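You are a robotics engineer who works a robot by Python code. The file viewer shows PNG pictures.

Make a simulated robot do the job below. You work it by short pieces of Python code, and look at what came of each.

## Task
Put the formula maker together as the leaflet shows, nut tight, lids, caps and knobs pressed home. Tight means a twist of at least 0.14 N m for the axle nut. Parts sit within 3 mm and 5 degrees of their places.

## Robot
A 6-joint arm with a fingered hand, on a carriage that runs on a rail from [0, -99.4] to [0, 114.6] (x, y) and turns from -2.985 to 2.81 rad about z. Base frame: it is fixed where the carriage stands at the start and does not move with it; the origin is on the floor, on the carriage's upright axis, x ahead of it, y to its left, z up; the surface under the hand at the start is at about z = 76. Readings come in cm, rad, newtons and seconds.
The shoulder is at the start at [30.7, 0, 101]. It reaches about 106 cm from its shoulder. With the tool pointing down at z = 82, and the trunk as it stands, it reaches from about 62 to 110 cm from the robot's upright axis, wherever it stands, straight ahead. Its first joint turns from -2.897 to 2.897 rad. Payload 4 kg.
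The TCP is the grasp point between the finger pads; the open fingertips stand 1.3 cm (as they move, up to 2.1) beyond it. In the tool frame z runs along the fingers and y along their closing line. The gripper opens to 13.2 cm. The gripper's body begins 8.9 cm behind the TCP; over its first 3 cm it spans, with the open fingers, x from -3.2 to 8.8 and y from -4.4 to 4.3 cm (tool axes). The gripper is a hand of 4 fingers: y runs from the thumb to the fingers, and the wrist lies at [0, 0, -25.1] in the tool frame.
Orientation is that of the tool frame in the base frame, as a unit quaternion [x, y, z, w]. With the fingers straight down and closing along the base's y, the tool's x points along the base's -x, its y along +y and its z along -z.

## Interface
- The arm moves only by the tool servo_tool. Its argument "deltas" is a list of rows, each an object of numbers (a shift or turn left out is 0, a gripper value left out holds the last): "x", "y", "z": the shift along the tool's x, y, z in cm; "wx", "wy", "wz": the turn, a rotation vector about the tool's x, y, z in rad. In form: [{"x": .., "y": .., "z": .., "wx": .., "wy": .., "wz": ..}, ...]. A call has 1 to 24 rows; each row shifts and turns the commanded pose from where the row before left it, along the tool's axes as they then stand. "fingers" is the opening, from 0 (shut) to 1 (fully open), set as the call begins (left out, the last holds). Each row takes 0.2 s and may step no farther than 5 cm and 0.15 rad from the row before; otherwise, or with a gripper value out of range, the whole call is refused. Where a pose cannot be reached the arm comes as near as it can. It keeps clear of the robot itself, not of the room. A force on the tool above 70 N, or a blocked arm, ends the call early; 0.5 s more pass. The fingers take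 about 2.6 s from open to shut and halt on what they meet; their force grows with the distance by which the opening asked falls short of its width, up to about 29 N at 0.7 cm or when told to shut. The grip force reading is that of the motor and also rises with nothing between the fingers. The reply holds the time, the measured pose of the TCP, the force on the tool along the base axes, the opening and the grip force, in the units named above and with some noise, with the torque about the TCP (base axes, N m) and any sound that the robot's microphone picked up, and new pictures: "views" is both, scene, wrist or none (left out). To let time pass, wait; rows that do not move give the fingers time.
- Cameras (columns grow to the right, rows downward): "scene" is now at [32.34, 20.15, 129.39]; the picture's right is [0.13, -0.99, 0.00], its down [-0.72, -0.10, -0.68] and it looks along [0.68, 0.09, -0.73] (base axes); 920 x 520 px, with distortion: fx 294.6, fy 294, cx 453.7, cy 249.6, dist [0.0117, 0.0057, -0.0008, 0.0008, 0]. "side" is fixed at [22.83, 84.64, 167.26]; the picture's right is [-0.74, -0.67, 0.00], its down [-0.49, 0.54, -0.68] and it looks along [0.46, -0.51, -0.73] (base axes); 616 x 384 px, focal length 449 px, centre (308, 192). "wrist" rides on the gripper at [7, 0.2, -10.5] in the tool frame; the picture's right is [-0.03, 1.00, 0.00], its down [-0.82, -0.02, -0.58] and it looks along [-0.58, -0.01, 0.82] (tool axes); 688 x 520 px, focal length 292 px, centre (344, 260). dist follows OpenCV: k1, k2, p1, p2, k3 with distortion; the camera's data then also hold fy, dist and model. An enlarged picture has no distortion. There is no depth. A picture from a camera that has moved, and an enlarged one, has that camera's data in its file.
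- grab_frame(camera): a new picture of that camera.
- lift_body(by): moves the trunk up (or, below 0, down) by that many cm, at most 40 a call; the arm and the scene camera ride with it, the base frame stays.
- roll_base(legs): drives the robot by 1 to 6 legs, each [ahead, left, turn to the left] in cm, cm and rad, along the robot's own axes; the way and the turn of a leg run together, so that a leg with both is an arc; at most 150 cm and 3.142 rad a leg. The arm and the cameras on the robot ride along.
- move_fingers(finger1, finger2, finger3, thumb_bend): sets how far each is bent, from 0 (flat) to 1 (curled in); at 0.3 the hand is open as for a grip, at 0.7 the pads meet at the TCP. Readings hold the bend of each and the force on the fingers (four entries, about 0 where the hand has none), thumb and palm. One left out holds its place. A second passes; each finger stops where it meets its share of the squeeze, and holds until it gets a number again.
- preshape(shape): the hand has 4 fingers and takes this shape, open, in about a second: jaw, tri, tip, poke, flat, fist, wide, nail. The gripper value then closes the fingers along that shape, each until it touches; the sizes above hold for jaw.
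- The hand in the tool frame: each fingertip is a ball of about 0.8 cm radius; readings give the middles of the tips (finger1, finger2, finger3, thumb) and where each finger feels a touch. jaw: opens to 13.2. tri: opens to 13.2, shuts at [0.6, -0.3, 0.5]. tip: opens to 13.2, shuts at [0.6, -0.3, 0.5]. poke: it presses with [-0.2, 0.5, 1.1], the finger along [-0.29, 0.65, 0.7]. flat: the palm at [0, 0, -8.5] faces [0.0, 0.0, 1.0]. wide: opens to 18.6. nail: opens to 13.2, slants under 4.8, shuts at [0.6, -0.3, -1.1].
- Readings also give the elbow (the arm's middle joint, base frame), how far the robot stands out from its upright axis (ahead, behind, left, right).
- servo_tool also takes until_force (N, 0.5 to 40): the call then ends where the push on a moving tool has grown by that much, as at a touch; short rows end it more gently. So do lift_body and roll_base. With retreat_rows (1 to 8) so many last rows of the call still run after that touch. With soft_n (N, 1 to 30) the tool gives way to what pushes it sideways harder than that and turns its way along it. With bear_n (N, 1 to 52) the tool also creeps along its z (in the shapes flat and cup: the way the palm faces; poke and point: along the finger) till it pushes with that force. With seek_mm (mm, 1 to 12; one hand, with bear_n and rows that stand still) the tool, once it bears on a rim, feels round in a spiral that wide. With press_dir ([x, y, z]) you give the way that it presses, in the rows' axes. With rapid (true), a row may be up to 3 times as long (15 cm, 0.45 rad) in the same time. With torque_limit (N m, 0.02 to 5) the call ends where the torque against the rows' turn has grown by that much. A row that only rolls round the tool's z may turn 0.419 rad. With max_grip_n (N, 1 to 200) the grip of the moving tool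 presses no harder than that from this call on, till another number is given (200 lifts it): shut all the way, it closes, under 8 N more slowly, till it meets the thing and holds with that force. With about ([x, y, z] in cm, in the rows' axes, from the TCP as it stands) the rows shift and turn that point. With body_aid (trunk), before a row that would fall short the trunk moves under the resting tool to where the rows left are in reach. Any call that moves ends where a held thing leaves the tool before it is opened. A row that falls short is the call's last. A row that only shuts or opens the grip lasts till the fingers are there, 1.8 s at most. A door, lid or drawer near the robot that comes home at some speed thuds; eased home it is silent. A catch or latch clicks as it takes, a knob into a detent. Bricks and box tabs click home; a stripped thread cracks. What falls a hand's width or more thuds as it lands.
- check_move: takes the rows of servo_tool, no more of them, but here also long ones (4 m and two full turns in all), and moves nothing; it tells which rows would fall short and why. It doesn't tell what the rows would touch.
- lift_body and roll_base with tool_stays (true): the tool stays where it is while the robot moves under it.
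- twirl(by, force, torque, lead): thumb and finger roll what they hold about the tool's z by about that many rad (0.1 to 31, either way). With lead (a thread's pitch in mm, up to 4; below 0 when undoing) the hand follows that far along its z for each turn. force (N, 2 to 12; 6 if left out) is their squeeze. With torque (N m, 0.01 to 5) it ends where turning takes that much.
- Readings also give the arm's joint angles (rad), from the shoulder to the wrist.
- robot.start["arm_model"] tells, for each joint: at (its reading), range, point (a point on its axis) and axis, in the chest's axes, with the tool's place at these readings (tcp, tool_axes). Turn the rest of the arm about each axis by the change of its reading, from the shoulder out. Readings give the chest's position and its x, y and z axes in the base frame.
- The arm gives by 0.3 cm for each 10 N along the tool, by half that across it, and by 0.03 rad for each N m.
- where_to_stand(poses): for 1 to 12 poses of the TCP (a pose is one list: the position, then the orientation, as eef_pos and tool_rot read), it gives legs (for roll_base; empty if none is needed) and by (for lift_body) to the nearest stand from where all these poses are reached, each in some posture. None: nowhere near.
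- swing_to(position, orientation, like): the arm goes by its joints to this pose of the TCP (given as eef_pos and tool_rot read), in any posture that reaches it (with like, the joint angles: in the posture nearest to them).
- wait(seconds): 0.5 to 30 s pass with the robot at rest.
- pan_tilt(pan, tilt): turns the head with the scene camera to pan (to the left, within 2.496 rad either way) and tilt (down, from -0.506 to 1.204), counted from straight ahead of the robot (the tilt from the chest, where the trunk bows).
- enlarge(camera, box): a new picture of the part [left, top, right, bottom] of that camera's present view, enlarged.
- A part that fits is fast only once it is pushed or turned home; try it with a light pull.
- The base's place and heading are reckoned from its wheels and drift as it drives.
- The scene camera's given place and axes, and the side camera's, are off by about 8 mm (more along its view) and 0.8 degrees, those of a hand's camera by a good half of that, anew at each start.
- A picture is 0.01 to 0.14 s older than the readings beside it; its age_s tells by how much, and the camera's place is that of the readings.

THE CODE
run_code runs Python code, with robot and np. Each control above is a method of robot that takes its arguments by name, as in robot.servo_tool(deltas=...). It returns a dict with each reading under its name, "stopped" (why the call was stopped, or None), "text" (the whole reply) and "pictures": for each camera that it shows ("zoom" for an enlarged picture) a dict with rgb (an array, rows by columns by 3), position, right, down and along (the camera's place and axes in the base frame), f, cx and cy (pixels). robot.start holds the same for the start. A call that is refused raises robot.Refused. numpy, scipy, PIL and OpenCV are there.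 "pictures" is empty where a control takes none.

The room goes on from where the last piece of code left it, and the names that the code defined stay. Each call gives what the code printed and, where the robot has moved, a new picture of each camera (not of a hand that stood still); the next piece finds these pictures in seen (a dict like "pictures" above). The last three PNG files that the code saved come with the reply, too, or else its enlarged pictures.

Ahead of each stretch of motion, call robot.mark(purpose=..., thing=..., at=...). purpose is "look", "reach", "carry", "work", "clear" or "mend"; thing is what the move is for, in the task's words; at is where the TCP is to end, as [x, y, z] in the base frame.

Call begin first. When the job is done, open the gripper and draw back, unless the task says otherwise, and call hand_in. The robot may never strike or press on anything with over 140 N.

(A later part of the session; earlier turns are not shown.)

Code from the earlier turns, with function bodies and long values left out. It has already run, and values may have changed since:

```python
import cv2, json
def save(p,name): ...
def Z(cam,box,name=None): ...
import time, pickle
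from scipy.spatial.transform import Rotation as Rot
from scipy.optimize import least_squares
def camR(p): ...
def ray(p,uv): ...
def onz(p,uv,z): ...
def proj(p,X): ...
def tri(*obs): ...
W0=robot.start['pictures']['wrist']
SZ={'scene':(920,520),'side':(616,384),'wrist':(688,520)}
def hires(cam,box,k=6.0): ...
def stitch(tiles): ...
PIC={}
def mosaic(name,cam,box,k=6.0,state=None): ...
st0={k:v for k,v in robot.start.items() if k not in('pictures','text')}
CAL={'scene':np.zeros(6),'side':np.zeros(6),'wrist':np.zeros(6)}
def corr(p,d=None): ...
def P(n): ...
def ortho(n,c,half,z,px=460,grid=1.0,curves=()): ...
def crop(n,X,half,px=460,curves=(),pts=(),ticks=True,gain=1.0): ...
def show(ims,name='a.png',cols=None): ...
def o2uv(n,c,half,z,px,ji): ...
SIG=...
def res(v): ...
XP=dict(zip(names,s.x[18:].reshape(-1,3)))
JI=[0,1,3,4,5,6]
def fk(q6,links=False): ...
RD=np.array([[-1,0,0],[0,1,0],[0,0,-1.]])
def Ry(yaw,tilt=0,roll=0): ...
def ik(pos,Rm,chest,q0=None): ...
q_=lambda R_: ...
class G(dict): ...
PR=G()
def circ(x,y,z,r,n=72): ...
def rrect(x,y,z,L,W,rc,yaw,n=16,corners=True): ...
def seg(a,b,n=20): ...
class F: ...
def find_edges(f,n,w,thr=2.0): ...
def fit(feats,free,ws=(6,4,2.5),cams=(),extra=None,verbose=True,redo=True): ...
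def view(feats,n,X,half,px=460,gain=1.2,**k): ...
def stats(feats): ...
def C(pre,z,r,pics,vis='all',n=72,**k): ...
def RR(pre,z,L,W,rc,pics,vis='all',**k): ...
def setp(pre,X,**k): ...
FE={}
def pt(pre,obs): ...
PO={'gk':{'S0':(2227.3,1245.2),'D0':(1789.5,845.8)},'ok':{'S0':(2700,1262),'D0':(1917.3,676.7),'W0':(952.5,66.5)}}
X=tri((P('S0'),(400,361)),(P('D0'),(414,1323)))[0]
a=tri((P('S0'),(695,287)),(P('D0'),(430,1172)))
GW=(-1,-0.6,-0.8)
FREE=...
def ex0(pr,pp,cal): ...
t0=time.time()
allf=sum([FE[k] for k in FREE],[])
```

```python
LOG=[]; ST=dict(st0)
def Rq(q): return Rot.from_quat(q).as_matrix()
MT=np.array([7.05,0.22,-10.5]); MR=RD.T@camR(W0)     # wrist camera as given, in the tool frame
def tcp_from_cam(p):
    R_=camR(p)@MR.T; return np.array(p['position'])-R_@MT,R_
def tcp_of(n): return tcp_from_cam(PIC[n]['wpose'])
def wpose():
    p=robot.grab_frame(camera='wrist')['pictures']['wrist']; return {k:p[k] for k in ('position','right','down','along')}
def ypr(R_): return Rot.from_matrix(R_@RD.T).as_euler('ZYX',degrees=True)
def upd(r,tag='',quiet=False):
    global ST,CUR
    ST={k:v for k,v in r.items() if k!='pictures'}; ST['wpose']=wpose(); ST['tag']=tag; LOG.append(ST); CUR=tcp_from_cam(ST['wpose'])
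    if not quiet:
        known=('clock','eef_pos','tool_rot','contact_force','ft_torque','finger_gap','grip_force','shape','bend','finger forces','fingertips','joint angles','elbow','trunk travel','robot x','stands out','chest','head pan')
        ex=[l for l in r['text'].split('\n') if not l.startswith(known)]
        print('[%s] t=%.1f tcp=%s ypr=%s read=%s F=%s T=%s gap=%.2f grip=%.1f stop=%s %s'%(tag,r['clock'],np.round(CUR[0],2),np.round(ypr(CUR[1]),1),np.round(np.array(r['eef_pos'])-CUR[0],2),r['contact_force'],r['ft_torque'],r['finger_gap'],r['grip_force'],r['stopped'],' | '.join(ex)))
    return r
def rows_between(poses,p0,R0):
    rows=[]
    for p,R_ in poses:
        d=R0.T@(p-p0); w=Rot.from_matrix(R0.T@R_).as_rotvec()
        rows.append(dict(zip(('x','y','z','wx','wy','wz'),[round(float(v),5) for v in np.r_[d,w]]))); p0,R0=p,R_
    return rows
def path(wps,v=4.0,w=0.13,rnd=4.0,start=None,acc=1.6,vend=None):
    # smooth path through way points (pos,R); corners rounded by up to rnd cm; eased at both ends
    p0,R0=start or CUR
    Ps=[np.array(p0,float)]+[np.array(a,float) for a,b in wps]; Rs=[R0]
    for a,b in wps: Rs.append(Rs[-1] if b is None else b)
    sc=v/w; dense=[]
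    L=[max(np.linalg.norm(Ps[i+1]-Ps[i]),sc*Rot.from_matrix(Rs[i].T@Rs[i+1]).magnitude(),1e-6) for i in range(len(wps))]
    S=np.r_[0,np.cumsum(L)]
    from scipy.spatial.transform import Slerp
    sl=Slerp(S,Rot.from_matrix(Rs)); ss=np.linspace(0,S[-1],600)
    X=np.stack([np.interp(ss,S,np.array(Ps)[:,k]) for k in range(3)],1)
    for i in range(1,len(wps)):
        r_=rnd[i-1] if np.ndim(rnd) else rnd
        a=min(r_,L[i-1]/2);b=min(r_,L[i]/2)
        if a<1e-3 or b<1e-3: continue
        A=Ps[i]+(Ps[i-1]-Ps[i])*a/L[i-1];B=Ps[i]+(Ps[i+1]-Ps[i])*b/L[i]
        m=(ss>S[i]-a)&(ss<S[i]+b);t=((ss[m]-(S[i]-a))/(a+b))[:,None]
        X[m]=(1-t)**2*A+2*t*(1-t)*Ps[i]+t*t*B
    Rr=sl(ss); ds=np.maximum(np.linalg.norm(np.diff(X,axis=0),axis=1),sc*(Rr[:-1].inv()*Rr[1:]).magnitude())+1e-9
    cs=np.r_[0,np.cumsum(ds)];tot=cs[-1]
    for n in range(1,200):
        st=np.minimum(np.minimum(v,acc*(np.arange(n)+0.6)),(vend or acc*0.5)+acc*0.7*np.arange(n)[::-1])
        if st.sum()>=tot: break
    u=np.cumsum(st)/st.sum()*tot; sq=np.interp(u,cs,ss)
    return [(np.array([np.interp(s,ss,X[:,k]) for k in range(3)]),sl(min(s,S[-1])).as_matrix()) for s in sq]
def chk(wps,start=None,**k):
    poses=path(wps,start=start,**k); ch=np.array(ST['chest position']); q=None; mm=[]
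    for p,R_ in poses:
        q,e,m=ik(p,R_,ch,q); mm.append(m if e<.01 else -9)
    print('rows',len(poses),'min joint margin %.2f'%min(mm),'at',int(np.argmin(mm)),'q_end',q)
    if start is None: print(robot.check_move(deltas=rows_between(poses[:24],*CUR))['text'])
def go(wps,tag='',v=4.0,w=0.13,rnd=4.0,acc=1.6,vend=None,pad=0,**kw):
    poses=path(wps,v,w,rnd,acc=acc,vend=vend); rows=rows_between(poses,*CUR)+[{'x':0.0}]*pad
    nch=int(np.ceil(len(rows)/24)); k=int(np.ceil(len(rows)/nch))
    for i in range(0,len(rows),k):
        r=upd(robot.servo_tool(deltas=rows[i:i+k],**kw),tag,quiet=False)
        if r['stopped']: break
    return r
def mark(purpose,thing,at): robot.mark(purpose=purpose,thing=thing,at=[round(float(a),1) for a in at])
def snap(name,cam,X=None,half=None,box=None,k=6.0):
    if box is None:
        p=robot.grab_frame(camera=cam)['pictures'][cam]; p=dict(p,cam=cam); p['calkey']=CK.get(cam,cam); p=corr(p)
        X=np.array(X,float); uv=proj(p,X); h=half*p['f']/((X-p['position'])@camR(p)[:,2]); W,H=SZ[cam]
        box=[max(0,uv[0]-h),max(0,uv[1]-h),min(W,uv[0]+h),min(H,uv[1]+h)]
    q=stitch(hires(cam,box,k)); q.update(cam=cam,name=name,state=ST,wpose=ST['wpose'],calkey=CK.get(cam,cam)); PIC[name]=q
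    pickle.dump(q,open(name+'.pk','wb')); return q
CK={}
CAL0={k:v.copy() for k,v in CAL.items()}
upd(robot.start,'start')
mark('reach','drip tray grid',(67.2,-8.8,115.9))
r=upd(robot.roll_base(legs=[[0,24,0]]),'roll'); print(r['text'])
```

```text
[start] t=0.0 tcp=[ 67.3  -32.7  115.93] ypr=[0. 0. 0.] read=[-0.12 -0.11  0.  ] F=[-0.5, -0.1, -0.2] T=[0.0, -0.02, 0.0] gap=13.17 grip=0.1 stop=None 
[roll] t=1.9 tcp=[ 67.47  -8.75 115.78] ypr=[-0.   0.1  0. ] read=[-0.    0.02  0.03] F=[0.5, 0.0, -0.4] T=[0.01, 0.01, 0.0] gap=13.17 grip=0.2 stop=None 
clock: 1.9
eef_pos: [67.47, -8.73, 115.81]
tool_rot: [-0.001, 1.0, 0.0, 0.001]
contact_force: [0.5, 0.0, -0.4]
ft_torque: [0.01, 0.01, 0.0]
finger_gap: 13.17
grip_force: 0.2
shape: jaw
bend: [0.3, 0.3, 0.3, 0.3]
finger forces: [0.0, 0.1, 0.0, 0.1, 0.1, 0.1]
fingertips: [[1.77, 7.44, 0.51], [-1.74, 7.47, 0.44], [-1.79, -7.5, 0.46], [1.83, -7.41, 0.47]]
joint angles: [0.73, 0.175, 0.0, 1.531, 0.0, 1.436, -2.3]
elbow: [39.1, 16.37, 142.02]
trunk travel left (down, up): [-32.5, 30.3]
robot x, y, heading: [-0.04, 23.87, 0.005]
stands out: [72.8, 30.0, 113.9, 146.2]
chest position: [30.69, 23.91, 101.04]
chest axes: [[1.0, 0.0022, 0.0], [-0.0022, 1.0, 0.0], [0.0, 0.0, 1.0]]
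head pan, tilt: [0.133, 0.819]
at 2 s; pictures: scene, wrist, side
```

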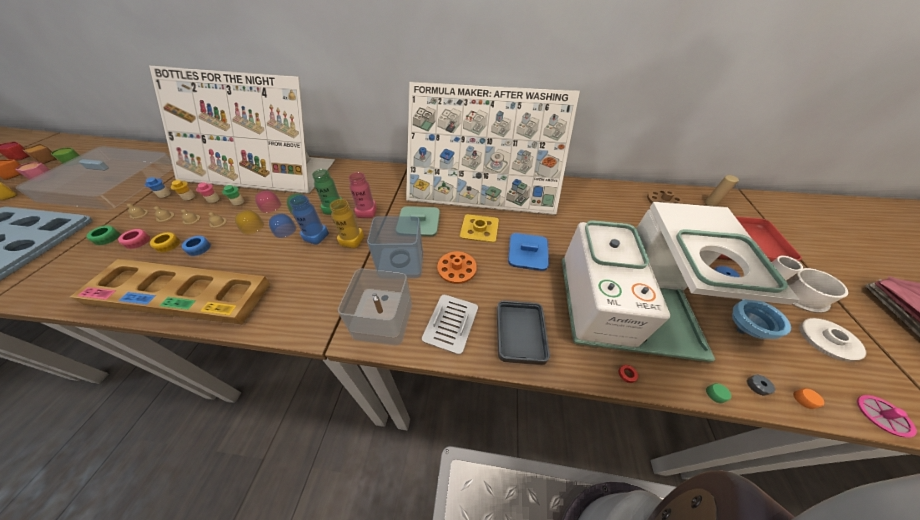

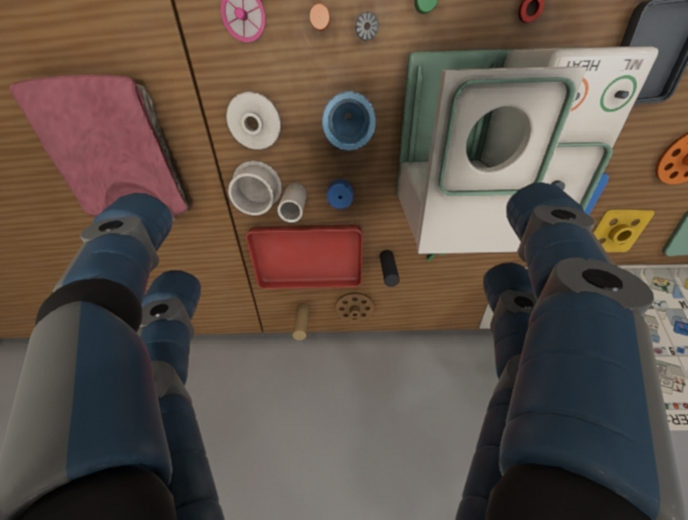

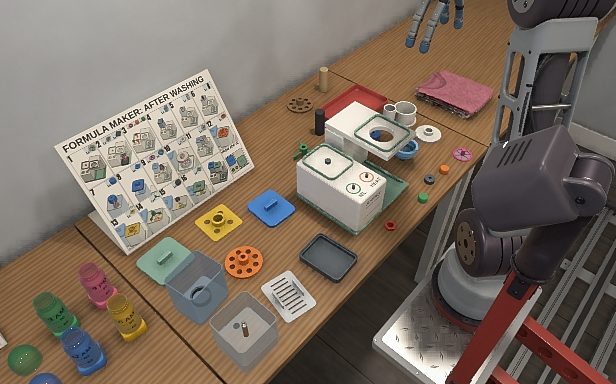

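```python
for c in ('scene','wrist','side'): print(c,{k:np.round(v,4) if not isinstance(v,str) else v for k,v in seen[c].items() if k!='rgb'})
print(ST['wpose'])
snap('S1','scene',box=[335,185,920,440]); snap('W1','wrist',box=[210,0,688,325]); snap('D1','side',box=[380,0,490,64])
print({k:PIC['S1'][k] for k in ('position','right','down','along')})
show([crop('D1',(330,190),330,px=660,gain=1.3)],'b.png')
show([view(FE['ring']+FE['nut']+FE['cap']+FE['hole']+FE['rings']+FE['cover']+FE['tray'],'S0',(65,10,80),25,px=50)],'a.png')
cs=[f.geo(PR,'S0')[0] for f in FE['ring']+FE['nut']+FE['cap']+FE['hole']+FE['rings']+FE['cover']+FE['tray']+FE['sleeve']+FE['grid']+FE['funnel']]
show([crop(n,X,h,px=400,curves=cs) for n in ('S1','W1') for X,h in (((64.5,20,89),5),((57.3,-5,77),4),((68.5,-22,77),7),((61,35,77),8))],'a.png',4)
```

```text
scene {'position': array([ 32.27,  44.01, 129.39]), 'right': array([ 0.134, -0.991,  0.   ]), 'down': array([-0.723, -0.098, -0.684]), 'along': array([ 0.677,  0.092, -0.73 ]), 'f': np.float64(294.6), 'cx': np.float64(453.7), 'cy': np.float64(249.6), 'fy': np.float64(294.0), 'dist': array([ 0.012,  0.006, -0.001,  0.001,  0.   ]), 'model': 'radial', 'age_s': np.float64(0.037)}
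wrist {'position': array([ 60.45,  -8.54, 126.3 ]), 'right': array([ 0.025,  1.   , -0.   ]), 'down': array([ 0.817, -0.02 ,  0.576]), 'along': array([ 0.576, -0.015, -0.817]), 'f': np.float64(291.5), 'cx': np.float64(344.0), 'cy': np.float64(260.0), 'age_s': np.float64(0.02)}
side {'position': array([ 22.83,  84.64, 167.26]), 'right': array([-0.741, -0.671,  0.   ]), 'down': array([-0.491,  0.541, -0.683]), 'along': array([ 0.459, -0.506, -0.731]), 'f': np.float64(449.3), 'cx': np.float64(308.0), 'cy': np.float64(192.0), 'age_s': np.float64(0.085)}
{'position': array([ 60.45,  -8.54, 126.3 ]), 'right': array([ 0.025,  1.   , -0.   ]), 'down': array([ 0.817, -0.02 ,  0.576]), 'along': array([ 0.576, -0.015, -0.817])}
{'position': array([ 32.27,  44.01, 129.39]), 'right': array([ 0.134, -0.991,  0.   ]), 'down': array([-0.723, -0.098, -0.684]), 'along': array([ 0.678,  0.092, -0.73 ])}
Traceback (most recent call last):
  File "code19", line 7, in <module>
    show([view(FE['ring']+FE['nut']+FE['cap']+FE['hole']+FE['rings']+FE['cover']+FE['tray'],'S0',(65,10,80),25,px=50)],'a.png')
          ~~~~^^^^^^^^^^^^^^^^^^^^^^^^^^^^^^^^^^^^^^^^^^^^^^^^^^^^^^^^^^^^^^^^^^^^^^^^^^^^^^^^^^^^^^^^^^^^^^^^^^^^^^^
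  File "code13", line 86, in view
    return crop(n,X,half,px=px,curves=cs,gain=gain,**k)
  File "code9", line 46, in crop
    st=min([v for v in (5,10,20,25,50,100,200,500) if v*s>45])
ValueError: min() iterable argument is empty
at 2 s; pictures: b.png
```

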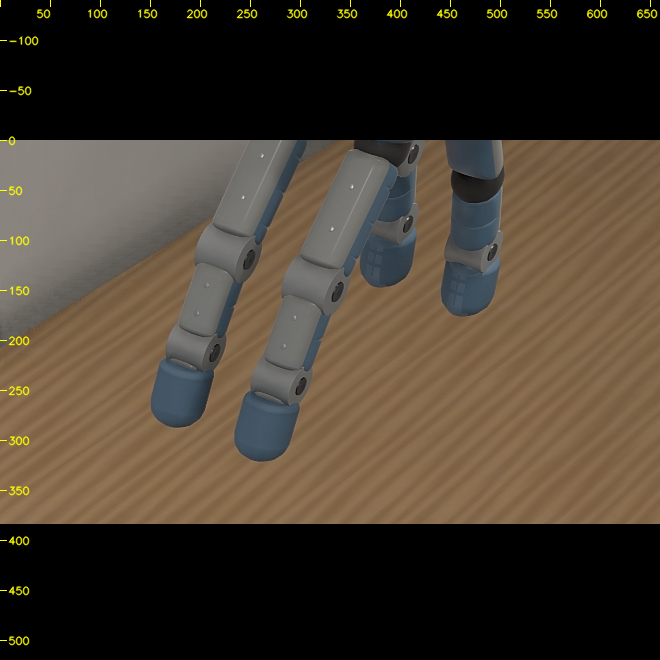

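```python
cs=[f.geo(PR,'S0')[0] for f in FE['ring']+FE['nut']+FE['cap']+FE['hole']+FE['rings']+FE['cover']+FE['tray']+FE['sleeve']+FE['grid']+FE['funnel']]
show([crop(n,X,h,px=380,curves=cs) for n in ('S1','W1') for X,h in (((64.5,20,89),5),((57.3,-5,77),4),((68.5,-22,77),7),((61,35,77),8))],'a.png',4)
```

```text
at 2 s; pictures: a.png
```

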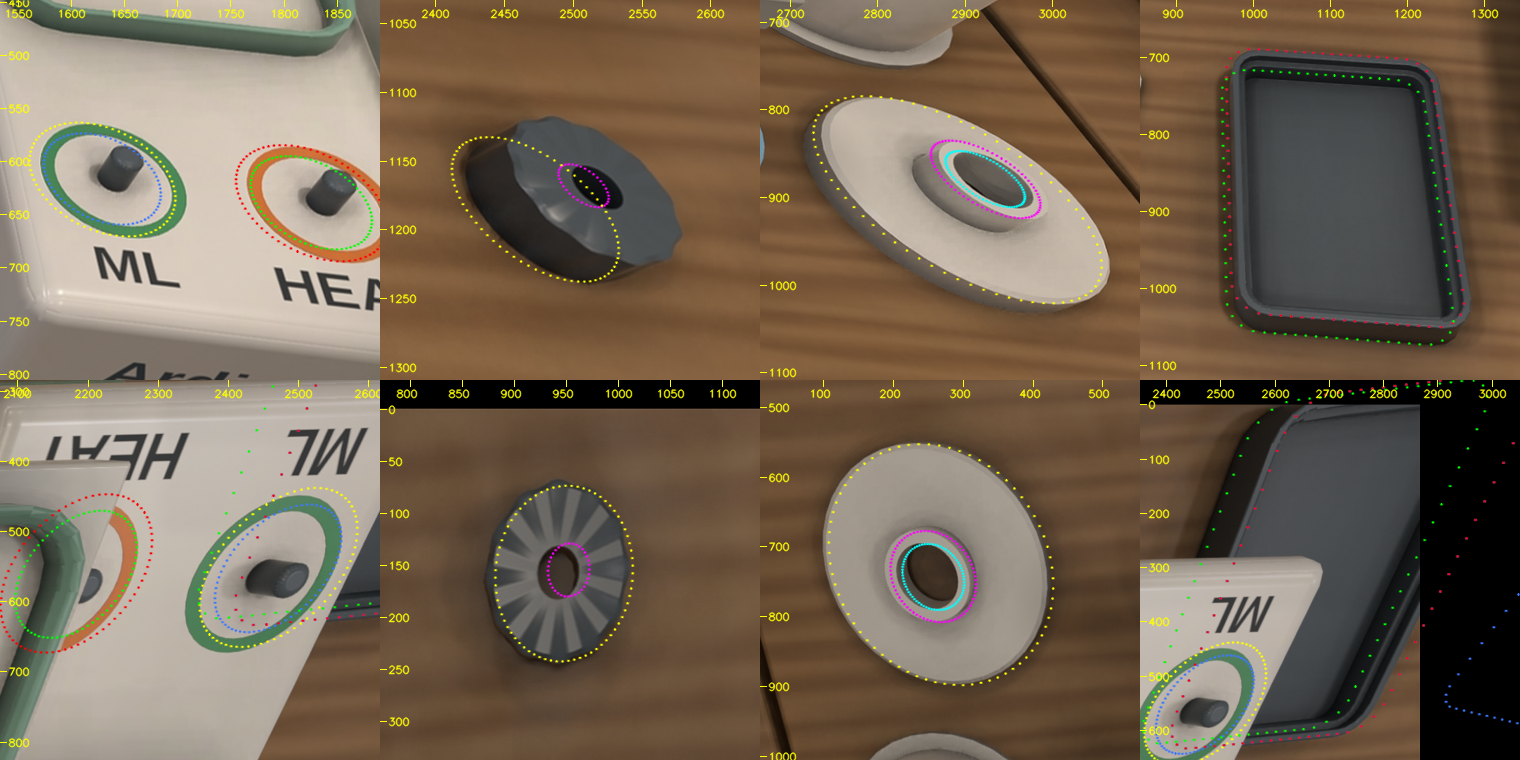

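```python
def own(n,init=None):
    p=PIC[n]; CAL[n]=(CAL[p['cam']] if init is None else init).copy(); p['calkey']=n; SIG[n]=np.array([3,3,3,.05,.05,.05])
def shift_pic(n,d):
    CAL[n][:3]+=camR(PIC[n]).T@np.array(d,float)
def addpic(n,keys):
    fs=[]
    for k in keys:
        idx=None
        if isinstance(k,tuple): k,idx=k
        for i,f in enumerate(FE[k]):
            if idx is not None and i not in idx: continue
            if n not in f.pics: f.pics.append(n)
            g=F(f.fn,[n],f.vis,f.keep,f.tool,f.wt,f.pol); fs.append(g)
    return fs
def localize(n,keys,ws=(10,6,3,2.5),verbose=True):
    fs=addpic(n,keys); fit(fs,[],ws=ws,cams=(n,),verbose=verbose)
    if verbose: stats(fs)
    return fs
for n in ('S1','W1'): own(n); shift_pic(n,(0,0.25,0))
FE['tank']=[FE['tank'][0],FE['tank'][2]]; FE['ok']=[]
f1=localize('S1',['rings','hole',('cover',(0,1)),'wheel','yellow','grid','tray','ring','nut',('funnel',(0,)),'mesh','cont','tank','gk'])
f2=localize('W1',[('rings',(0,1)),'hole','cover',('sleeve',(0,1)),'ring',('nut',(0,)),('cap',(0,2)),'funnel','mesh',('yellow',(0,))])
FREE['tank']='tax tay taz taL taW tarc taa'
def ex0(pr,pp,cal):
    o=[pt(k,v)(pr,pp) for k,v in PO.items()]
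    o.append([(pr[k]-pr.tz)/0.04 for k in ('whb','trb','rgb','cob','slb')]); o.append([(pr[k]-pr.tz)/0.1 for k in ('nub','cpb','gkb')]); o.append([(pr.gkz-pr.okz)/0.02])
    return np.concatenate(o)
allf=sum([FE[k] for k in FREE],[])
from scipy.optimize._numdiff import approx_derivative
t0=time.time()
s=fit(allf,' '.join(FREE.values())+' tz',ws=(2.5,),cams=('scene','side','wrist','S1','W1'),extra=ex0,verbose=False);print(time.time()-t0)
for a,b in (('S0','S1'),('W0','W1')):
    pa,pb=P(a),P(b); print(a,b,'fit',pb['position']-pa['position'],Rot.from_matrix(camR(pb)@camR(pa).T).as_rotvec()*1000,'given',PIC[b]['position']-PIC[a]['position'],Rot.from_matrix(camR(PIC[b])@camR(PIC[a]).T).as_rotvec()*1000)
print({k:np.round(v,4) for k,v in CAL.items()})
show([np.zeros((8,8,3),np.uint8)])
```

```text
S1 [-0.032 -0.617 -0.066 -0.013 -0.004 -0.006] [0.011 0.018 0.01  0.    0.    0.   ]
0 S1:72/0.2 | 1 S1:72/0.1 | 2 S1:72/0.1 | 3 S1:70/0.2 | 4 S1:33/1.2 | 5 S1:36/1.1 | 6 S1:72/0.1 | 7 S1:34/0.1 | 8 S1:36/0.1 | 9 S1:36/0.1 | 10 S1:29/0.4 | 11 S1:72/0.1 | 12 S1:80/0.1 | 13 S1:80/0.1 | 14 S1:38/0.3 | 15 S1:40/0.1 | 16 S1:31/0.3 | 17 S1:72/0.6 | 18 S1:72/0.6 | 19 S1:32/0.2 | 20 S1:36/0.1 | 21 S1:33/0.3 | 22 S1:72/0.1 | 23 S1:31/0.1 | 24 S1:33/0.1 | 25 S1:41/0.2 | 26 S1:39/0.2 | 27 S1:7/0.2 | 28 S1:39/0.1 | 29 S1:34/0.2 | 

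W1 [ 0.246 -0.33   0.006 -0.001  0.004  0.   ] [0.012 0.014 0.009 0.    0.    0.   ]
0 W1:72/0.1 | 1 W1:72/0.1 | 2 W1:29/0.5 | 3 W1:35/0.5 | 4 W1:72/0.1 | 5 W1:31/0.1 | 6 W1:38/0.2 | 7 W1:72/0.7 | 8 W1:72/0.8 | 9 W1:56/0.6 | 10 W1:47/1.3 | 11 W1:16/0.6 | 12 W1:36/0.3 | 13 W1:36/0.5 | 14 W1:36/0.5 | 15 W1:72/0.4 | 16 W1:40/1.2 | 17 W1:23/0.7 | 18 W1:21/0.6 | 19 W1:23/0.9 | 20 W1:72/0.1 | 
70.16013765335083
S0 S1 fit [-0.058 24.161  0.028] [-0.203  0.39   2.033] given [-0.07 23.86  0.  ] [ 0.005 -0.032  2.166]
W0 W1 fit [ 0.056 24.124 -0.047] [1.366 0.186 2.563] given [ 0.2  23.94 -0.13] [ 0.721  2.544 -0.132]
{'scene': array([ 0.265, -0.574, -0.081, -0.013, -0.004, -0.006]), 'side': array([-0.082,  0.007, -0.546,  0.   ,  0.001, -0.001]), 'wrist': array([ 0.021, -0.221,  0.199,  0.002,  0.003,  0.002]), 'S1': array([-0.031, -0.631, -0.067, -0.013, -0.004, -0.006]), 'W1': array([ 0.202, -0.294,  0.046, -0.001,  0.005,  0.   ])}
at 2 s; pictures: a.png
```

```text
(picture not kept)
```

```python
def loc(pre,p,l):
    a=np.radians(p[pre+'a']);c,s=np.cos(a),np.sin(a); return np.array([p[pre+'x']+c*l[0]-s*l[1],p[pre+'y']+s*l[0]+c*l[1],l[2]])
def unloc(pre,X):
    a=np.radians(PR[pre+'a']);c,s=np.cos(a),np.sin(a);d=np.array(X[:2])-[PR[pre+'x'],PR[pre+'y']]; return np.array([c*d[0]+s*d[1],-s*d[0]+c*d[1],X[2]])
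for a,b in (((794,789),(888,1421)),((718,889),(951,1507)),((931,833),(1007,1347)),((857,940),(1072,1427))):
    X,e=tri((P('S0'),a),(P('D0'),b)); print(unloc('gr',X),e)
print({k:round(PR[k],2) for k in 'grx gry grz grL grW gra trx try trz trL trW tra tz'.split()})
def fkmap(st):
    q=np.array(st['joint angles'])[JI]; p,R_=fk(q); A=np.array(st['chest axes']).T; return np.array(st['chest position'])+A@p,A@R_
print(fkmap(ST)[0],ypr(fkmap(ST)[1]))
CUR=fkmap(ST)
chk([((61.45,48.4,107),Ry(PR.gra))],v=4.8)
show([crop(n,(61.5,48.7,77),6,px=500) for n in ('S1',)])
```

```text
[ 2.089  2.701 77.665] [0.02, 0.02]
[-2.194  2.756 77.53 ] [0.05, 0.05]
[ 2.176 -2.827 77.555] [0.04, 0.04]
[-2.198 -2.807 77.548] [0.01, 0.01]
{'grx': 61.47, 'gry': 48.67, 'grz': 76.29, 'grL': 11.37, 'grW': 8.34, 'gra': -11.64, 'trx': 61.26, 'try': 34.82, 'trz': 77.72, 'trL': 12.12, 'trW': 9.09, 'tra': 3.79, 'tz': 75.94}
[ 67.35   -8.759 115.852] [0.08  0.025 0.016]
rows 16 min joint margin 0.48 at 10 q_end [-0.672 -0.018  2.     0.     1.159 -0.695]
every row is in reach
fingertips at the last pose, as now bent (base frame): [[61.2, 56.0, 106.5], [64.7, 55.3, 106.5], [61.7, 40.8, 106.5], [58.2, 41.5, 106.5]]
at 2 s; pictures: scene, wrist, side, a.png
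```

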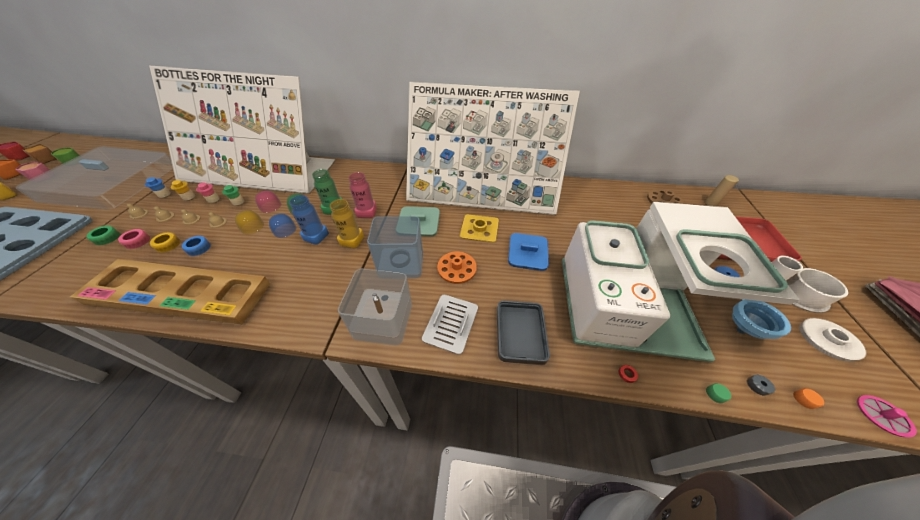

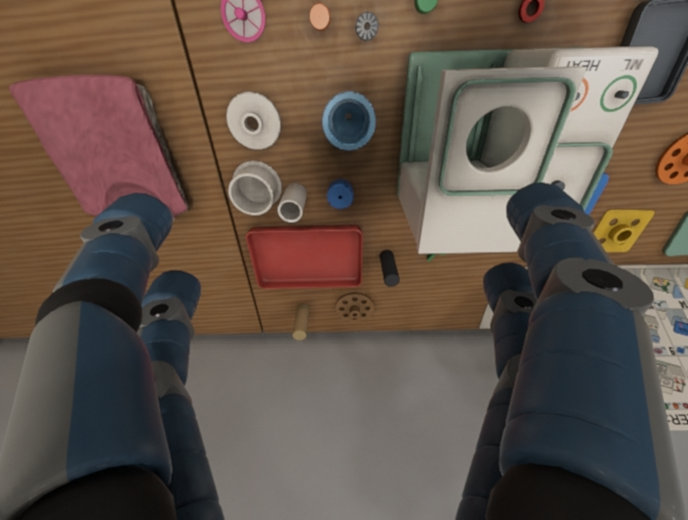

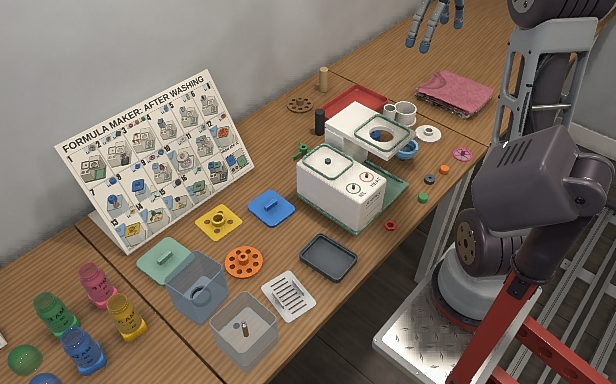

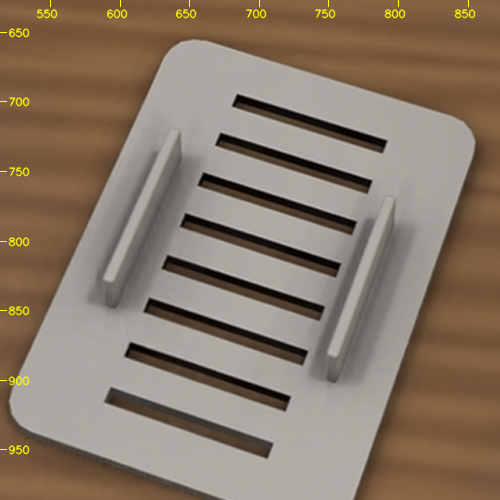

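```python
COR=[np.array([0,0.27,0.]),np.eye(3)]
def upd(r,tag='',quiet=False):
    global ST,CUR
    ST={k:v for k,v in r.items() if k!='pictures'}; ST['wpose']=wpose(); ST['tag']=tag; LOG.append(ST)
    p,R_=fkmap(ST); CUR=(p+COR[0],COR[1]@R_); pc,Rc=tcp_from_cam(ST['wpose'])
    if not quiet:
        known=('clock','eef_pos','tool_rot','contact_force','ft_torque','finger_gap','grip_force','shape','bend','finger forces','fingertips','joint angles','elbow','trunk travel','robot x','stands out','chest','head pan')
        ex=[l for l in r['text'].split('\n') if not l.startswith(known)]
        print('[%s] t=%.1f tcp=%s ypr=%s read-fk=%s cam-fk=%s F=%s T=%s gap=%.2f grip=%.1f stop=%s %s'%(tag,r['clock'],np.round(CUR[0],2),np.round(ypr(CUR[1]),1),np.round(np.array(r['eef_pos'])-p,2),np.round(pc-p,2),r['contact_force'],r['ft_torque'],r['finger_gap'],r['grip_force'],r['stopped'],' | '.join(ex)))
    return r
def hand(): print('   tips',ST['fingertips'],'bend',ST['bend'],'ff',ST['finger forces'],{k:v for k,v in ST.items() if 'touch' in k})
upd(dict(ST),'x',quiet=True)
mark('reach','drip tray grid',(61.45,48.4,87))
go([((61.47,48.67,107),Ry(PR.gra))],'over grid',v=4.8,fingers=0.6); hand()
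upd(robot.lift_body(by=-20),'trunk'); hand(); print(ST['chest position'],ST['joint angles'])
```

```text
[over grid] t=6.2 tcp=[ 61.33  48.7  107.01] ypr=[-11.6  -0.1   0.1] read-fk=[ 0.05 -0.06 -0.03] cam-fk=[ 0.07 -0.07  0.06] F=[-0.7, 0.0, 0.6] T=[-0.01, -0.02, -0.04] gap=8.00 grip=0.0 stop=None joints allow a turn about the tool's z of: [3.665, -2.269]
   tips [[1.76, 4.66, 0.54], [-1.78, 4.7, 0.43], [-1.85, -4.68, 0.5], [1.73, -4.79, 0.59]] bend [0.46, 0.46, 0.46, 0.47] ff [0.0, 0.0, 0.0, 0.0, 0.0, 0.0] {}
[trunk] t=9.1 tcp=[61.53 48.69 87.07] ypr=[-11.5  -0.1   0.1] read-fk=[-0.07  0.08  0.05] cam-fk=[0.   0.01 0.02] F=[-0.3, -0.3, 0.8] T=[0.0, -0.05, 0.02] gap=8.00 grip=0.0 stop=None 
   tips [[1.76, 4.66, 0.54], [-1.78, 4.7, 0.43], [-1.85, -4.68, 0.5], [1.73, -4.79, 0.59]] bend [0.46, 0.46, 0.46, 0.47] ff [0.0, 0.1, 0.0, 0.0, 0.0, 0.0] {}
[31.19, 23.92, 80.9] [-0.677, -0.028, 0.0, 2.005, 0.0, 1.162, -0.691]
at 9 s; pictures: scene, wrist, side
```

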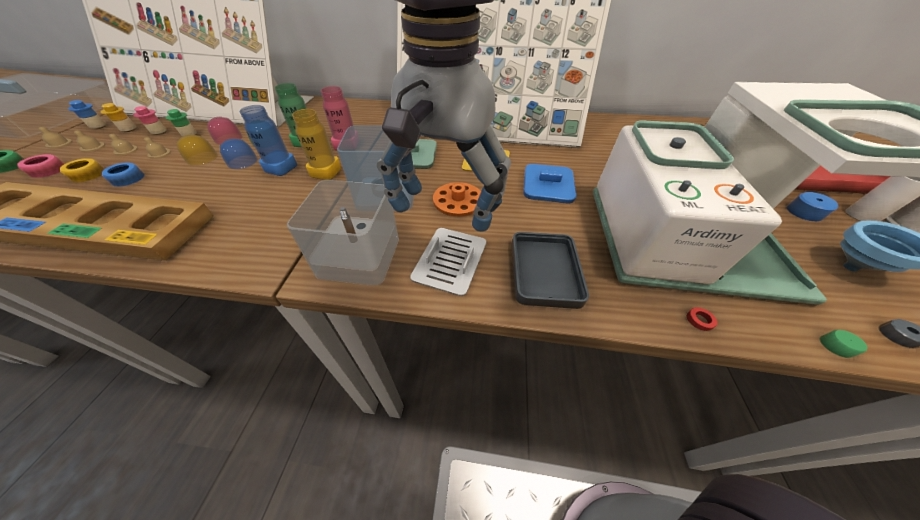

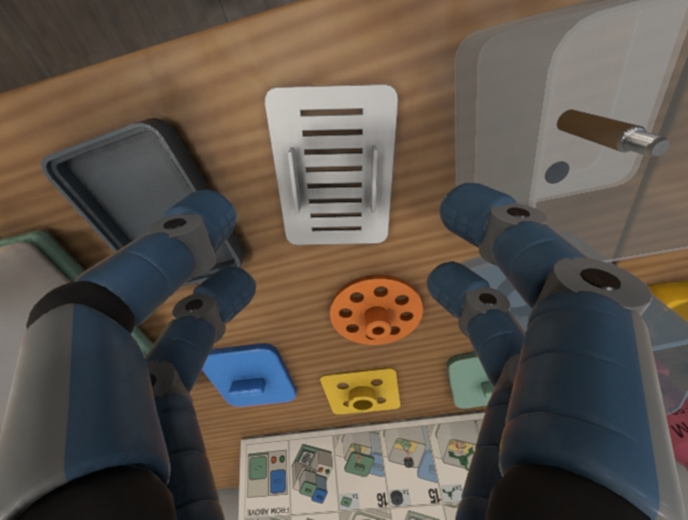

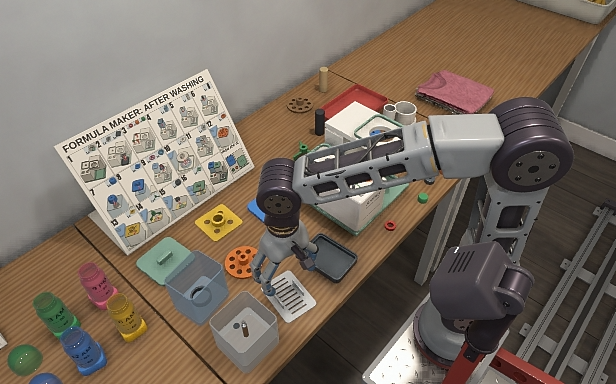

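```python
snap('S2','scene',box=[280,0,920,370]); snap('W2','wrist',box=[30,0,688,420]); snap('D2','side',box=[235,160,345,310])
own('S2',CAL['S1']); own('W2',CAL['W1'])
f1=localize('S2',['rings',('wheel',(0,2)),'grid','tray','ring','gk',('cont',(1,)),('funnel',(0,)),('cap',(0,))],ws=(14,8,4,2.5))
f2=localize('W2',['wheel','yellow','grid',('tray',(1,))],ws=(25,12,6,3))
show([view(f2,'W2',(61.5,48.7,77),9,px=500),view(f2,'W2',(80,47,77),14,px=500),view(f1,'S2',(61.5,42,77),14,px=500)],'b.png')
show([crop('S2',CUR[0]+[0,0,8],13,px=760,gain=1.3),crop('D2',CUR[0]+[0,0,8],13,px=760,gain=1.3)],'a.png')
```

```text
S2 [-0.034 -0.463  0.093 -0.013 -0.004 -0.006] [0.011 0.016 0.01  0.    0.    0.   ]
0 S2:70/0.3 | 1 S2:66/0.4 | 2 S2:71/0.3 | 3 S2:65/0.4 | 4 S2:36/0.3 | 5 S2:21/1.1 | 6 S2:80/0.1 | 7 S2:38/0.2 | 8 S2:40/0.2 | 9 S2:21/1.8 | 10 S2:72/1.3 | 11 S2:72/1.0 | 12 S2:15/0.3 | 13 S2:34/0.2 | 14 S2:39/0.8 | 15 S2:58/0.5 | 16 S2:36/0.5 | 

W2 [-0.205  0.125 -0.179  0.021  0.019  0.01 ] [0.096 0.049 0.024 0.001 0.003 0.001]
0 W2:8/1.7 | 1 W2:3/0.9 | 2 W2:2/1.8 | 3 W2:12/1.1 | 4 W2:24/1.3 | 5 W2:17/0.1 | 6 W2:6/0.4 |
at 9 s; pictures: b.png, a.png
```

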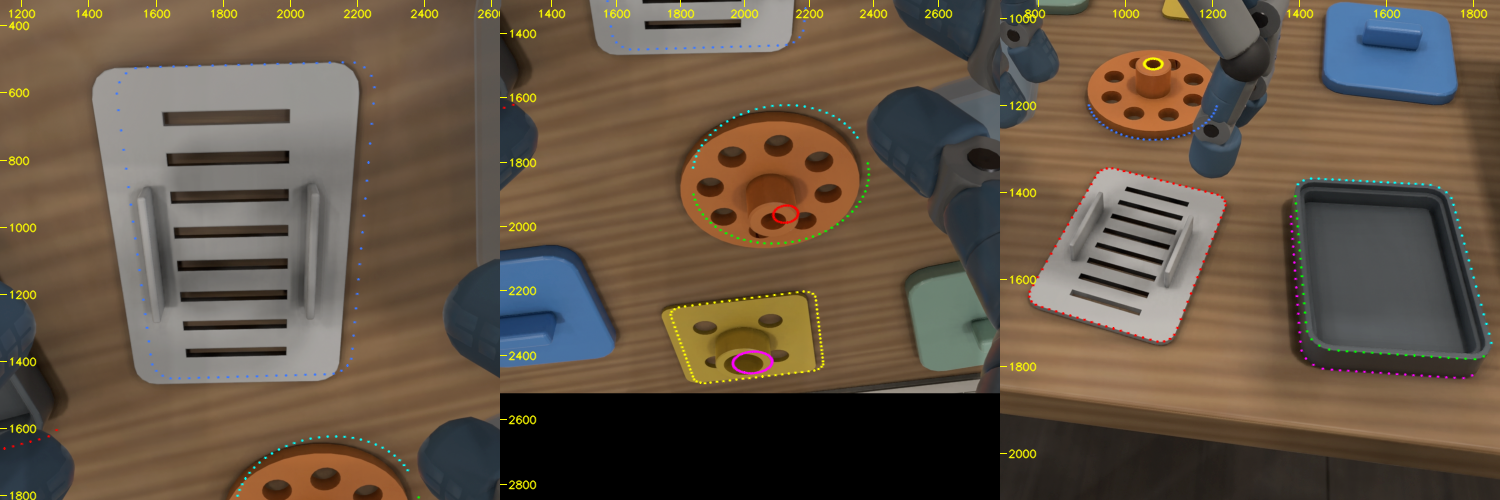

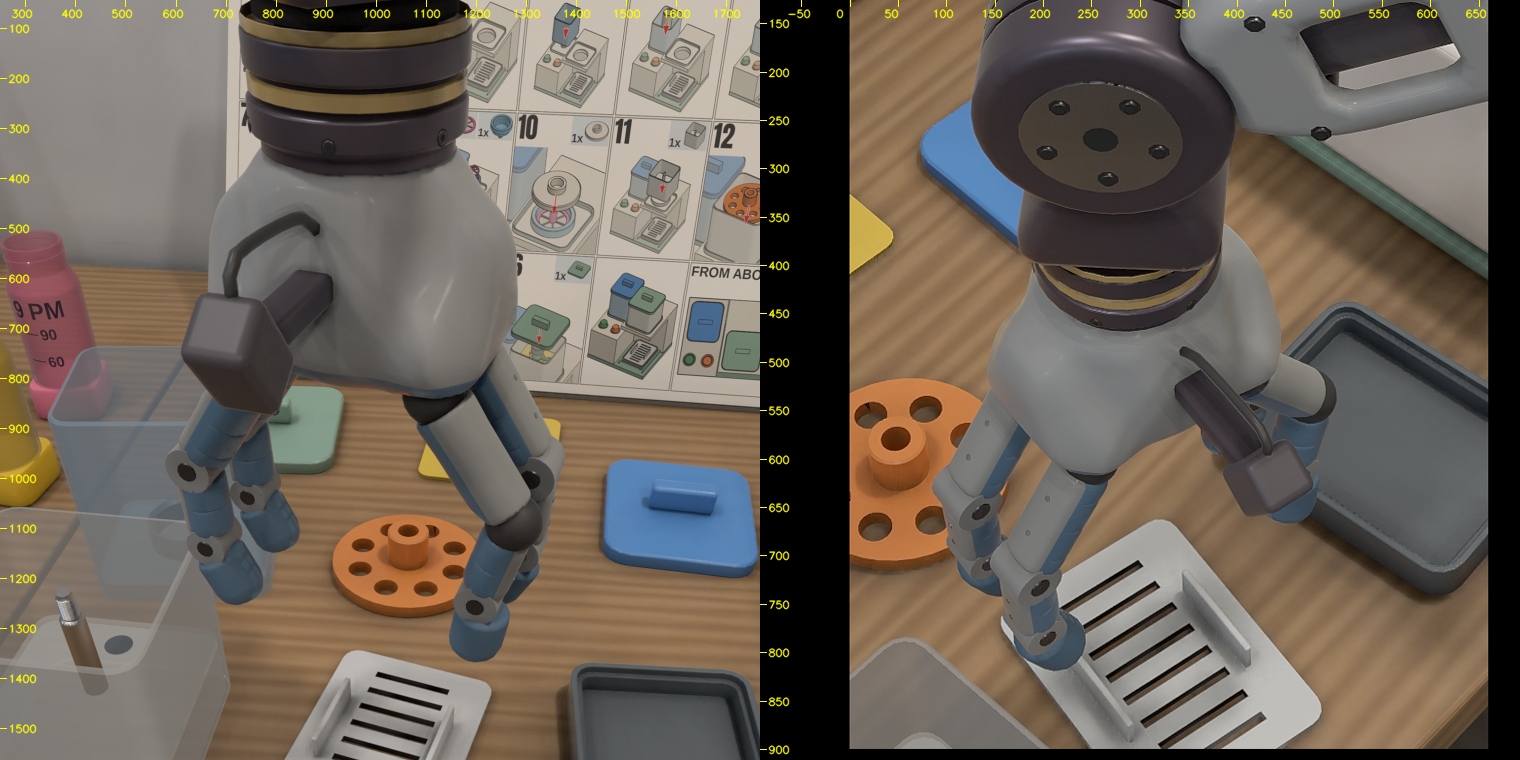

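```python
def coarse_shift(fs,n,rng=90,step=3,blur=3):
    p=P(n); U=[];Nn=[];Pv=[]
    for f in fs:
        X,T,N=f.geo(PR,n);m=f.mask(PR,n,p);uv=proj(p,X);t=proj(p,X+0.01*T)-uv;t/=np.linalg.norm(t,axis=1)[:,None]+1e-12;nr=np.c_[-t[:,1],t[:,0]]
        sg=np.sign(((proj(p,X+0.01*N)-uv)*nr).sum(1)); sg[sg==0]=1
        U.append(uv[m]);Nn.append((nr*sg[:,None])[m]);pv=np.zeros(3) if f.pol is None else np.array(f.pol,float)/np.linalg.norm(f.pol);Pv.append(np.tile(pv,(m.sum(),1)))
    U=np.vstack(U);Nn=np.vstack(Nn);Pv=np.vstack(Pv)
    H,W=p['rgb'].shape[:2]; ok=(U[:,0]>0)&(U[:,0]<W)&(U[:,1]>0)&(U[:,1]<H); U,Nn,Pv=U[ok],Nn[ok],Pv[ok]
    im=cv2.GaussianBlur(p['rgb'].astype(np.float32),(0,0),blur);gx=cv2.Sobel(im,-1,1,0,ksize=3)/8;gy=cv2.Sobel(im,-1,0,1,ksize=3)/8
    d=np.arange(-rng,rng+1,step);best=(-1,0,0);nop=(np.abs(Pv).sum(1)==0)
    for dy in d:
        x=(U[None,:,0]+d[:,None]).round().astype(int).clip(0,W-1);y=np.broadcast_to((U[:,1]+dy).round().astype(int).clip(0,H-1),x.shape)
        g=gx[y,x]*Nn[None,:,0,None]+gy[y,x]*Nn[None,:,1,None]
        v=np.where(nop[None],np.linalg.norm(g,axis=2),(g*Pv[None]).sum(2)); sc=np.sqrt(np.clip(v,0,6)).mean(1);i=sc.argmax()
        if sc[i]>best[0]: best=(sc[i],d[i],dy)
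    return best
def localize(n,keys,ws=(12,6,3,2.5),verbose=True,rng=90):
    fs=addpic(n,keys)
    if rng:
        sc,dx,dy=coarse_shift(fs,n,rng); p=P(n); dep=np.median(np.concatenate([(f.geo(PR,n)[0]-p['position'])@camR(p)[:,2] for f in fs]))
        CAL[n][:2]-=np.array([dx,dy])*dep/p['f']
        if verbose: print('coarse',sc,dx,dy)
    fit(fs,[],ws=ws,cams=(n,),verbose=verbose)
    if verbose: stats(fs)
    return fs
CAL['W2']=CAL['W1'].copy()
f2=localize('W2',['grid'],ws=(25,12,6,3))
f2=localize('W2',['wheel','yellow','grid',('tray',(1,))],ws=(16,8,4,3),rng=0)
show([view(f2,'W2',(61.5,48.7,77),9,px=500),view(f2,'W2',(80,47,77),14,px=500),view(f2,'W2',(61.5,35,77),9,px=500)],'b.png')
def tcp_vis(n,mount=None):
    p=corr(P(n),np.zeros(6)); d=CAL['wrist'] if mount is None else mount
    Rc=camR(p)@Rot.from_rotvec(d[3:]).as_matrix().T; pos=p['position']-Rc@d[:3]; R_=Rc@MR.T
    return pos-R_@MT,R_
for n in ('W0','W1','W2'):
    t,R_=tcp_vis(n,np.zeros(6)); a,b=fkmap(PIC[n]['state']); c,d=tcp_from_cam(PIC[n].get('wpose',PIC[n])); print(n,t,ypr(R_),'-fk',t-a,ypr(R_)-ypr(b),'-cam',t-c,ypr(R_)-ypr(d))
```

```text
coarse 2.1362012619146293 -48 30

W2 [ 0.796 -0.686  0.259 -0.     0.004  0.002] [0.115 0.069 0.013 0.003 0.004 0.003]
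0 W2:80/0.1 | 

W2 [ 0.772 -0.656  0.257  0.001  0.005  0.003] [0.015 0.012 0.007 0.    0.001 0.   ]
0 W2:36/0.2 | 1 W2:39/0.1 | 2 W2:25/0.5 | 3 W2:72/0.1 | 4 W2:80/0.1 | 5 W2:80/0.1 | 6 W2:19/0.1 | 
W0 [ 67.216 -32.645 115.627] [-0.017  0.103  0.191] -fk [-0.081  0.095 -0.235] [0.029 0.078 0.174] -cam [-0.084  0.055 -0.303] [-0.017  0.103  0.191]
W1 [ 67.271  -8.488 115.578] [0.13  0.113 0.269] -fk [-0.078  0.271 -0.274] [0.05  0.089 0.252] -cam [-0.202  0.265 -0.204] [ 0.137 -0.032  0.228]
W2 [61.333 49.33  86.503] [-11.485   0.057   0.327] -fk [-0.198  0.914 -0.571] [0.002 0.151 0.22 ] -cam [-0.199  0.901 -0.595] [0.037 0.043 0.311]
at 9 s; pictures: b.png
```

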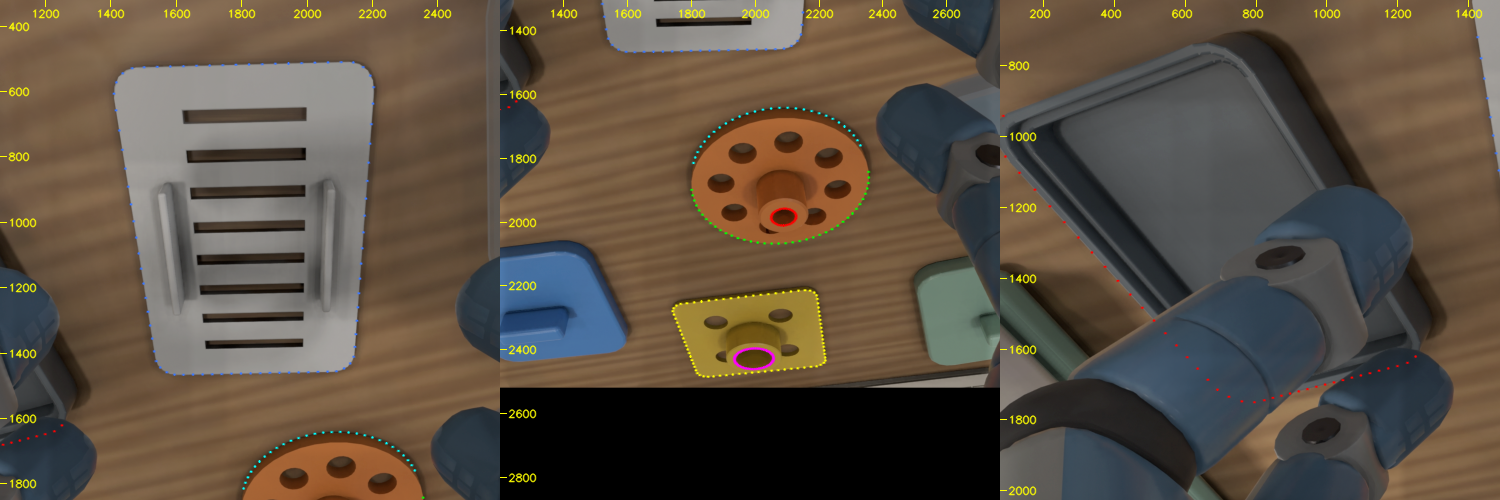

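```python
for n,c in (('S0','scene'),('D0','side'),('W0','wrist')): own(n,CAL[c])
PIC['W0']['wpose']={k:PIC['W0'][k] for k in ('position','right','down','along')}
PIC['D1']['calkey']='D0';PIC['D2']['calkey']='D0';CK['side']='D0'
def setpose(n,pos,Rc):
    R0=camR(PIC[n]); CAL[n]=np.r_[R0.T@(pos-PIC[n]['position']),Rot.from_matrix(R0.T@Rc).as_rotvec()]
C0=np.array([65,20,80.])
def handeye(wn,sn,tips=None,verbose=True):
    def res(v):
        Rm=Rot.from_rotvec(v[3:6]).as_matrix();sc=1+v[6];dw=v[7:13];ds=v[13:19];out=[dw/SIG['wrist'],ds/SIG['scene']]
        for n in wn+sn:
            p=P(n);pos=C0+sc*Rm@(p['position']-C0)+v[:3];Rc=Rm@camR(p)
            q=corr(PIC[n],dw if n in wn else ds);e=pos-q['position'];er=Rot.from_matrix(Rc@camR(q).T).as_rotvec()
            if n[1:]=='0': e=e-[0,v[19],0]; er=er-[0,0,v[20]]
            out+=[e/(0.09 if n in wn else 0.05),er/(0.002 if n in wn else 0.0007)]
        out.append([v[19]/0.3,v[20]/0.001])
        return np.concatenate(out)
    s=least_squares(res,np.zeros(21));v=s.x;sd=np.sqrt(np.diag(np.linalg.inv(s.jac.T@s.jac)))
    if verbose:
        print('t',v[:3],sd[:3],'rot mrad',v[3:6]*1000,sd[3:6]*1000,'scale',v[6],sd[6]);print('wrist',v[7:10],sd[7:10],v[10:13]*1000,'scene',v[13:16],v[16:19]*1000,v[19:])
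        for n,r_ in zip(wn+sn,s.fun[12:-2].reshape(-1,6)): print(n,r_[:3]*(0.09 if n in wn else 0.05),r_[3:]*(2 if n in wn else .7))
    return v
def apply_sim(v):
    Rm=Rot.from_rotvec(v[3:6]).as_matrix();sc=1+v[6];Tf=lambda X:C0+sc*Rm@(np.array(X)-C0)+v[:3]
    for n in PIC:
        if PIC[n].get('calkey')==n: p=P(n); setpose(n,Tf(p['position']),Rm@camR(p))
    old=dict(PR)
    for k,val in old.items():
        pre=k[:2]
        if k=='tz': PR[k]=Tf([65,20,val])[2]
        elif k[2:] in('x','y'): PR[k]=Tf([old[pre+'x'],old[pre+'y'],old.get(pre+'z',old['MLz'])])['xy'.index(k[2])]
        elif k[2:]=='a': PR[k]=val+np.degrees(v[5])
        elif val>70: PR[k]=Tf([old[pre+'x'],old[pre+'y'],val])[2]
        else: PR[k]=val*sc
    CAL['wrist']=v[7:13].copy();CAL['scene']=v[13:19].copy()
v=handeye(['W0','W1','W2'],['S0','S1','S2'])
apply_sim(v)
print({k:round(PR[k],2) for k in 'grx gry grz grL grW gra trx try trz trL trW tra tz coL'.split()})
t,R_=tcp_vis('W2');print(t,ypr(R_),fkmap(ST)[0])
def ball(n,c,r,m=40):
    p=P(n);d=c-p['position'];D=np.linalg.norm(d);d/=D;u=np.cross(d,[0,0,1]);u/=np.linalg.norm(u);w=np.cross(d,u);a=np.arange(m)*2*np.pi/m
    return c-d*r*r/D+r*np.sqrt(1-(r/D)**2)*(np.cos(a)[:,None]*u+np.sin(a)[:,None]*w)
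tips=np.array(ST['fingertips'])@R_.T+t
show([crop(n,tips[[a,b]].mean(0),3.6,px=500,gain=1.5,curves=[ball(n,c,0.8) for c in tips]) for a,b in ((0,1),(2,3)) for n in ('W2','S2','D2')],'a.png',3)
```

```text
t [-0.019 -0.344  0.51 ] [0.314 0.229 0.365] rot mrad [-0.089 -1.088 -0.55 ] [1.173 2.518 1.544] scale -0.009864823480409094 0.0016170528843507139
wrist [ 0.174 -0.26   0.074] [0.226 0.231 0.418] [-0.305  3.493  2.023] scene [ 0.565 -0.729  0.08 ] [-11.962  -3.277  -6.162] [-0.035 -0.   ]
W0 [ 0.051  0.059 -0.025] [-0.773  1.11  -1.137]
W1 [-0.08  -0.03   0.056] [-0.131 -1.249  1.477]
W2 [ 0.006 -0.01  -0.05 ] [ 1.533 -0.237 -0.281]
S0 [-0.015 -0.019 -0.005] [ 0.137 -0.273  0.098]
S1 [0.009 0.008 0.021] [-0.073  0.149 -0.119]
S2 [ 0.013  0.006 -0.01 ] [-0.091  0.212  0.073]
{'grx': np.float64(61.5), 'gry': np.float64(48.05), 'grz': np.float64(76.83), 'grL': np.float64(11.26), 'grW': np.float64(8.25), 'gra': np.float64(-11.68), 'trx': np.float64(61.29), 'try': np.float64(34.33), 'trz': np.float64(78.25), 'trL': np.float64(12.0), 'trW': np.float64(9.0), 'tra': np.float64(3.76), 'tz': np.float64(76.49), 'coL': np.float64(9.99)}
[61.54  48.433 87.047] [-11.538   0.018   0.104] [61.531 48.416 87.074]
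at 9 s; pictures: a.png
```

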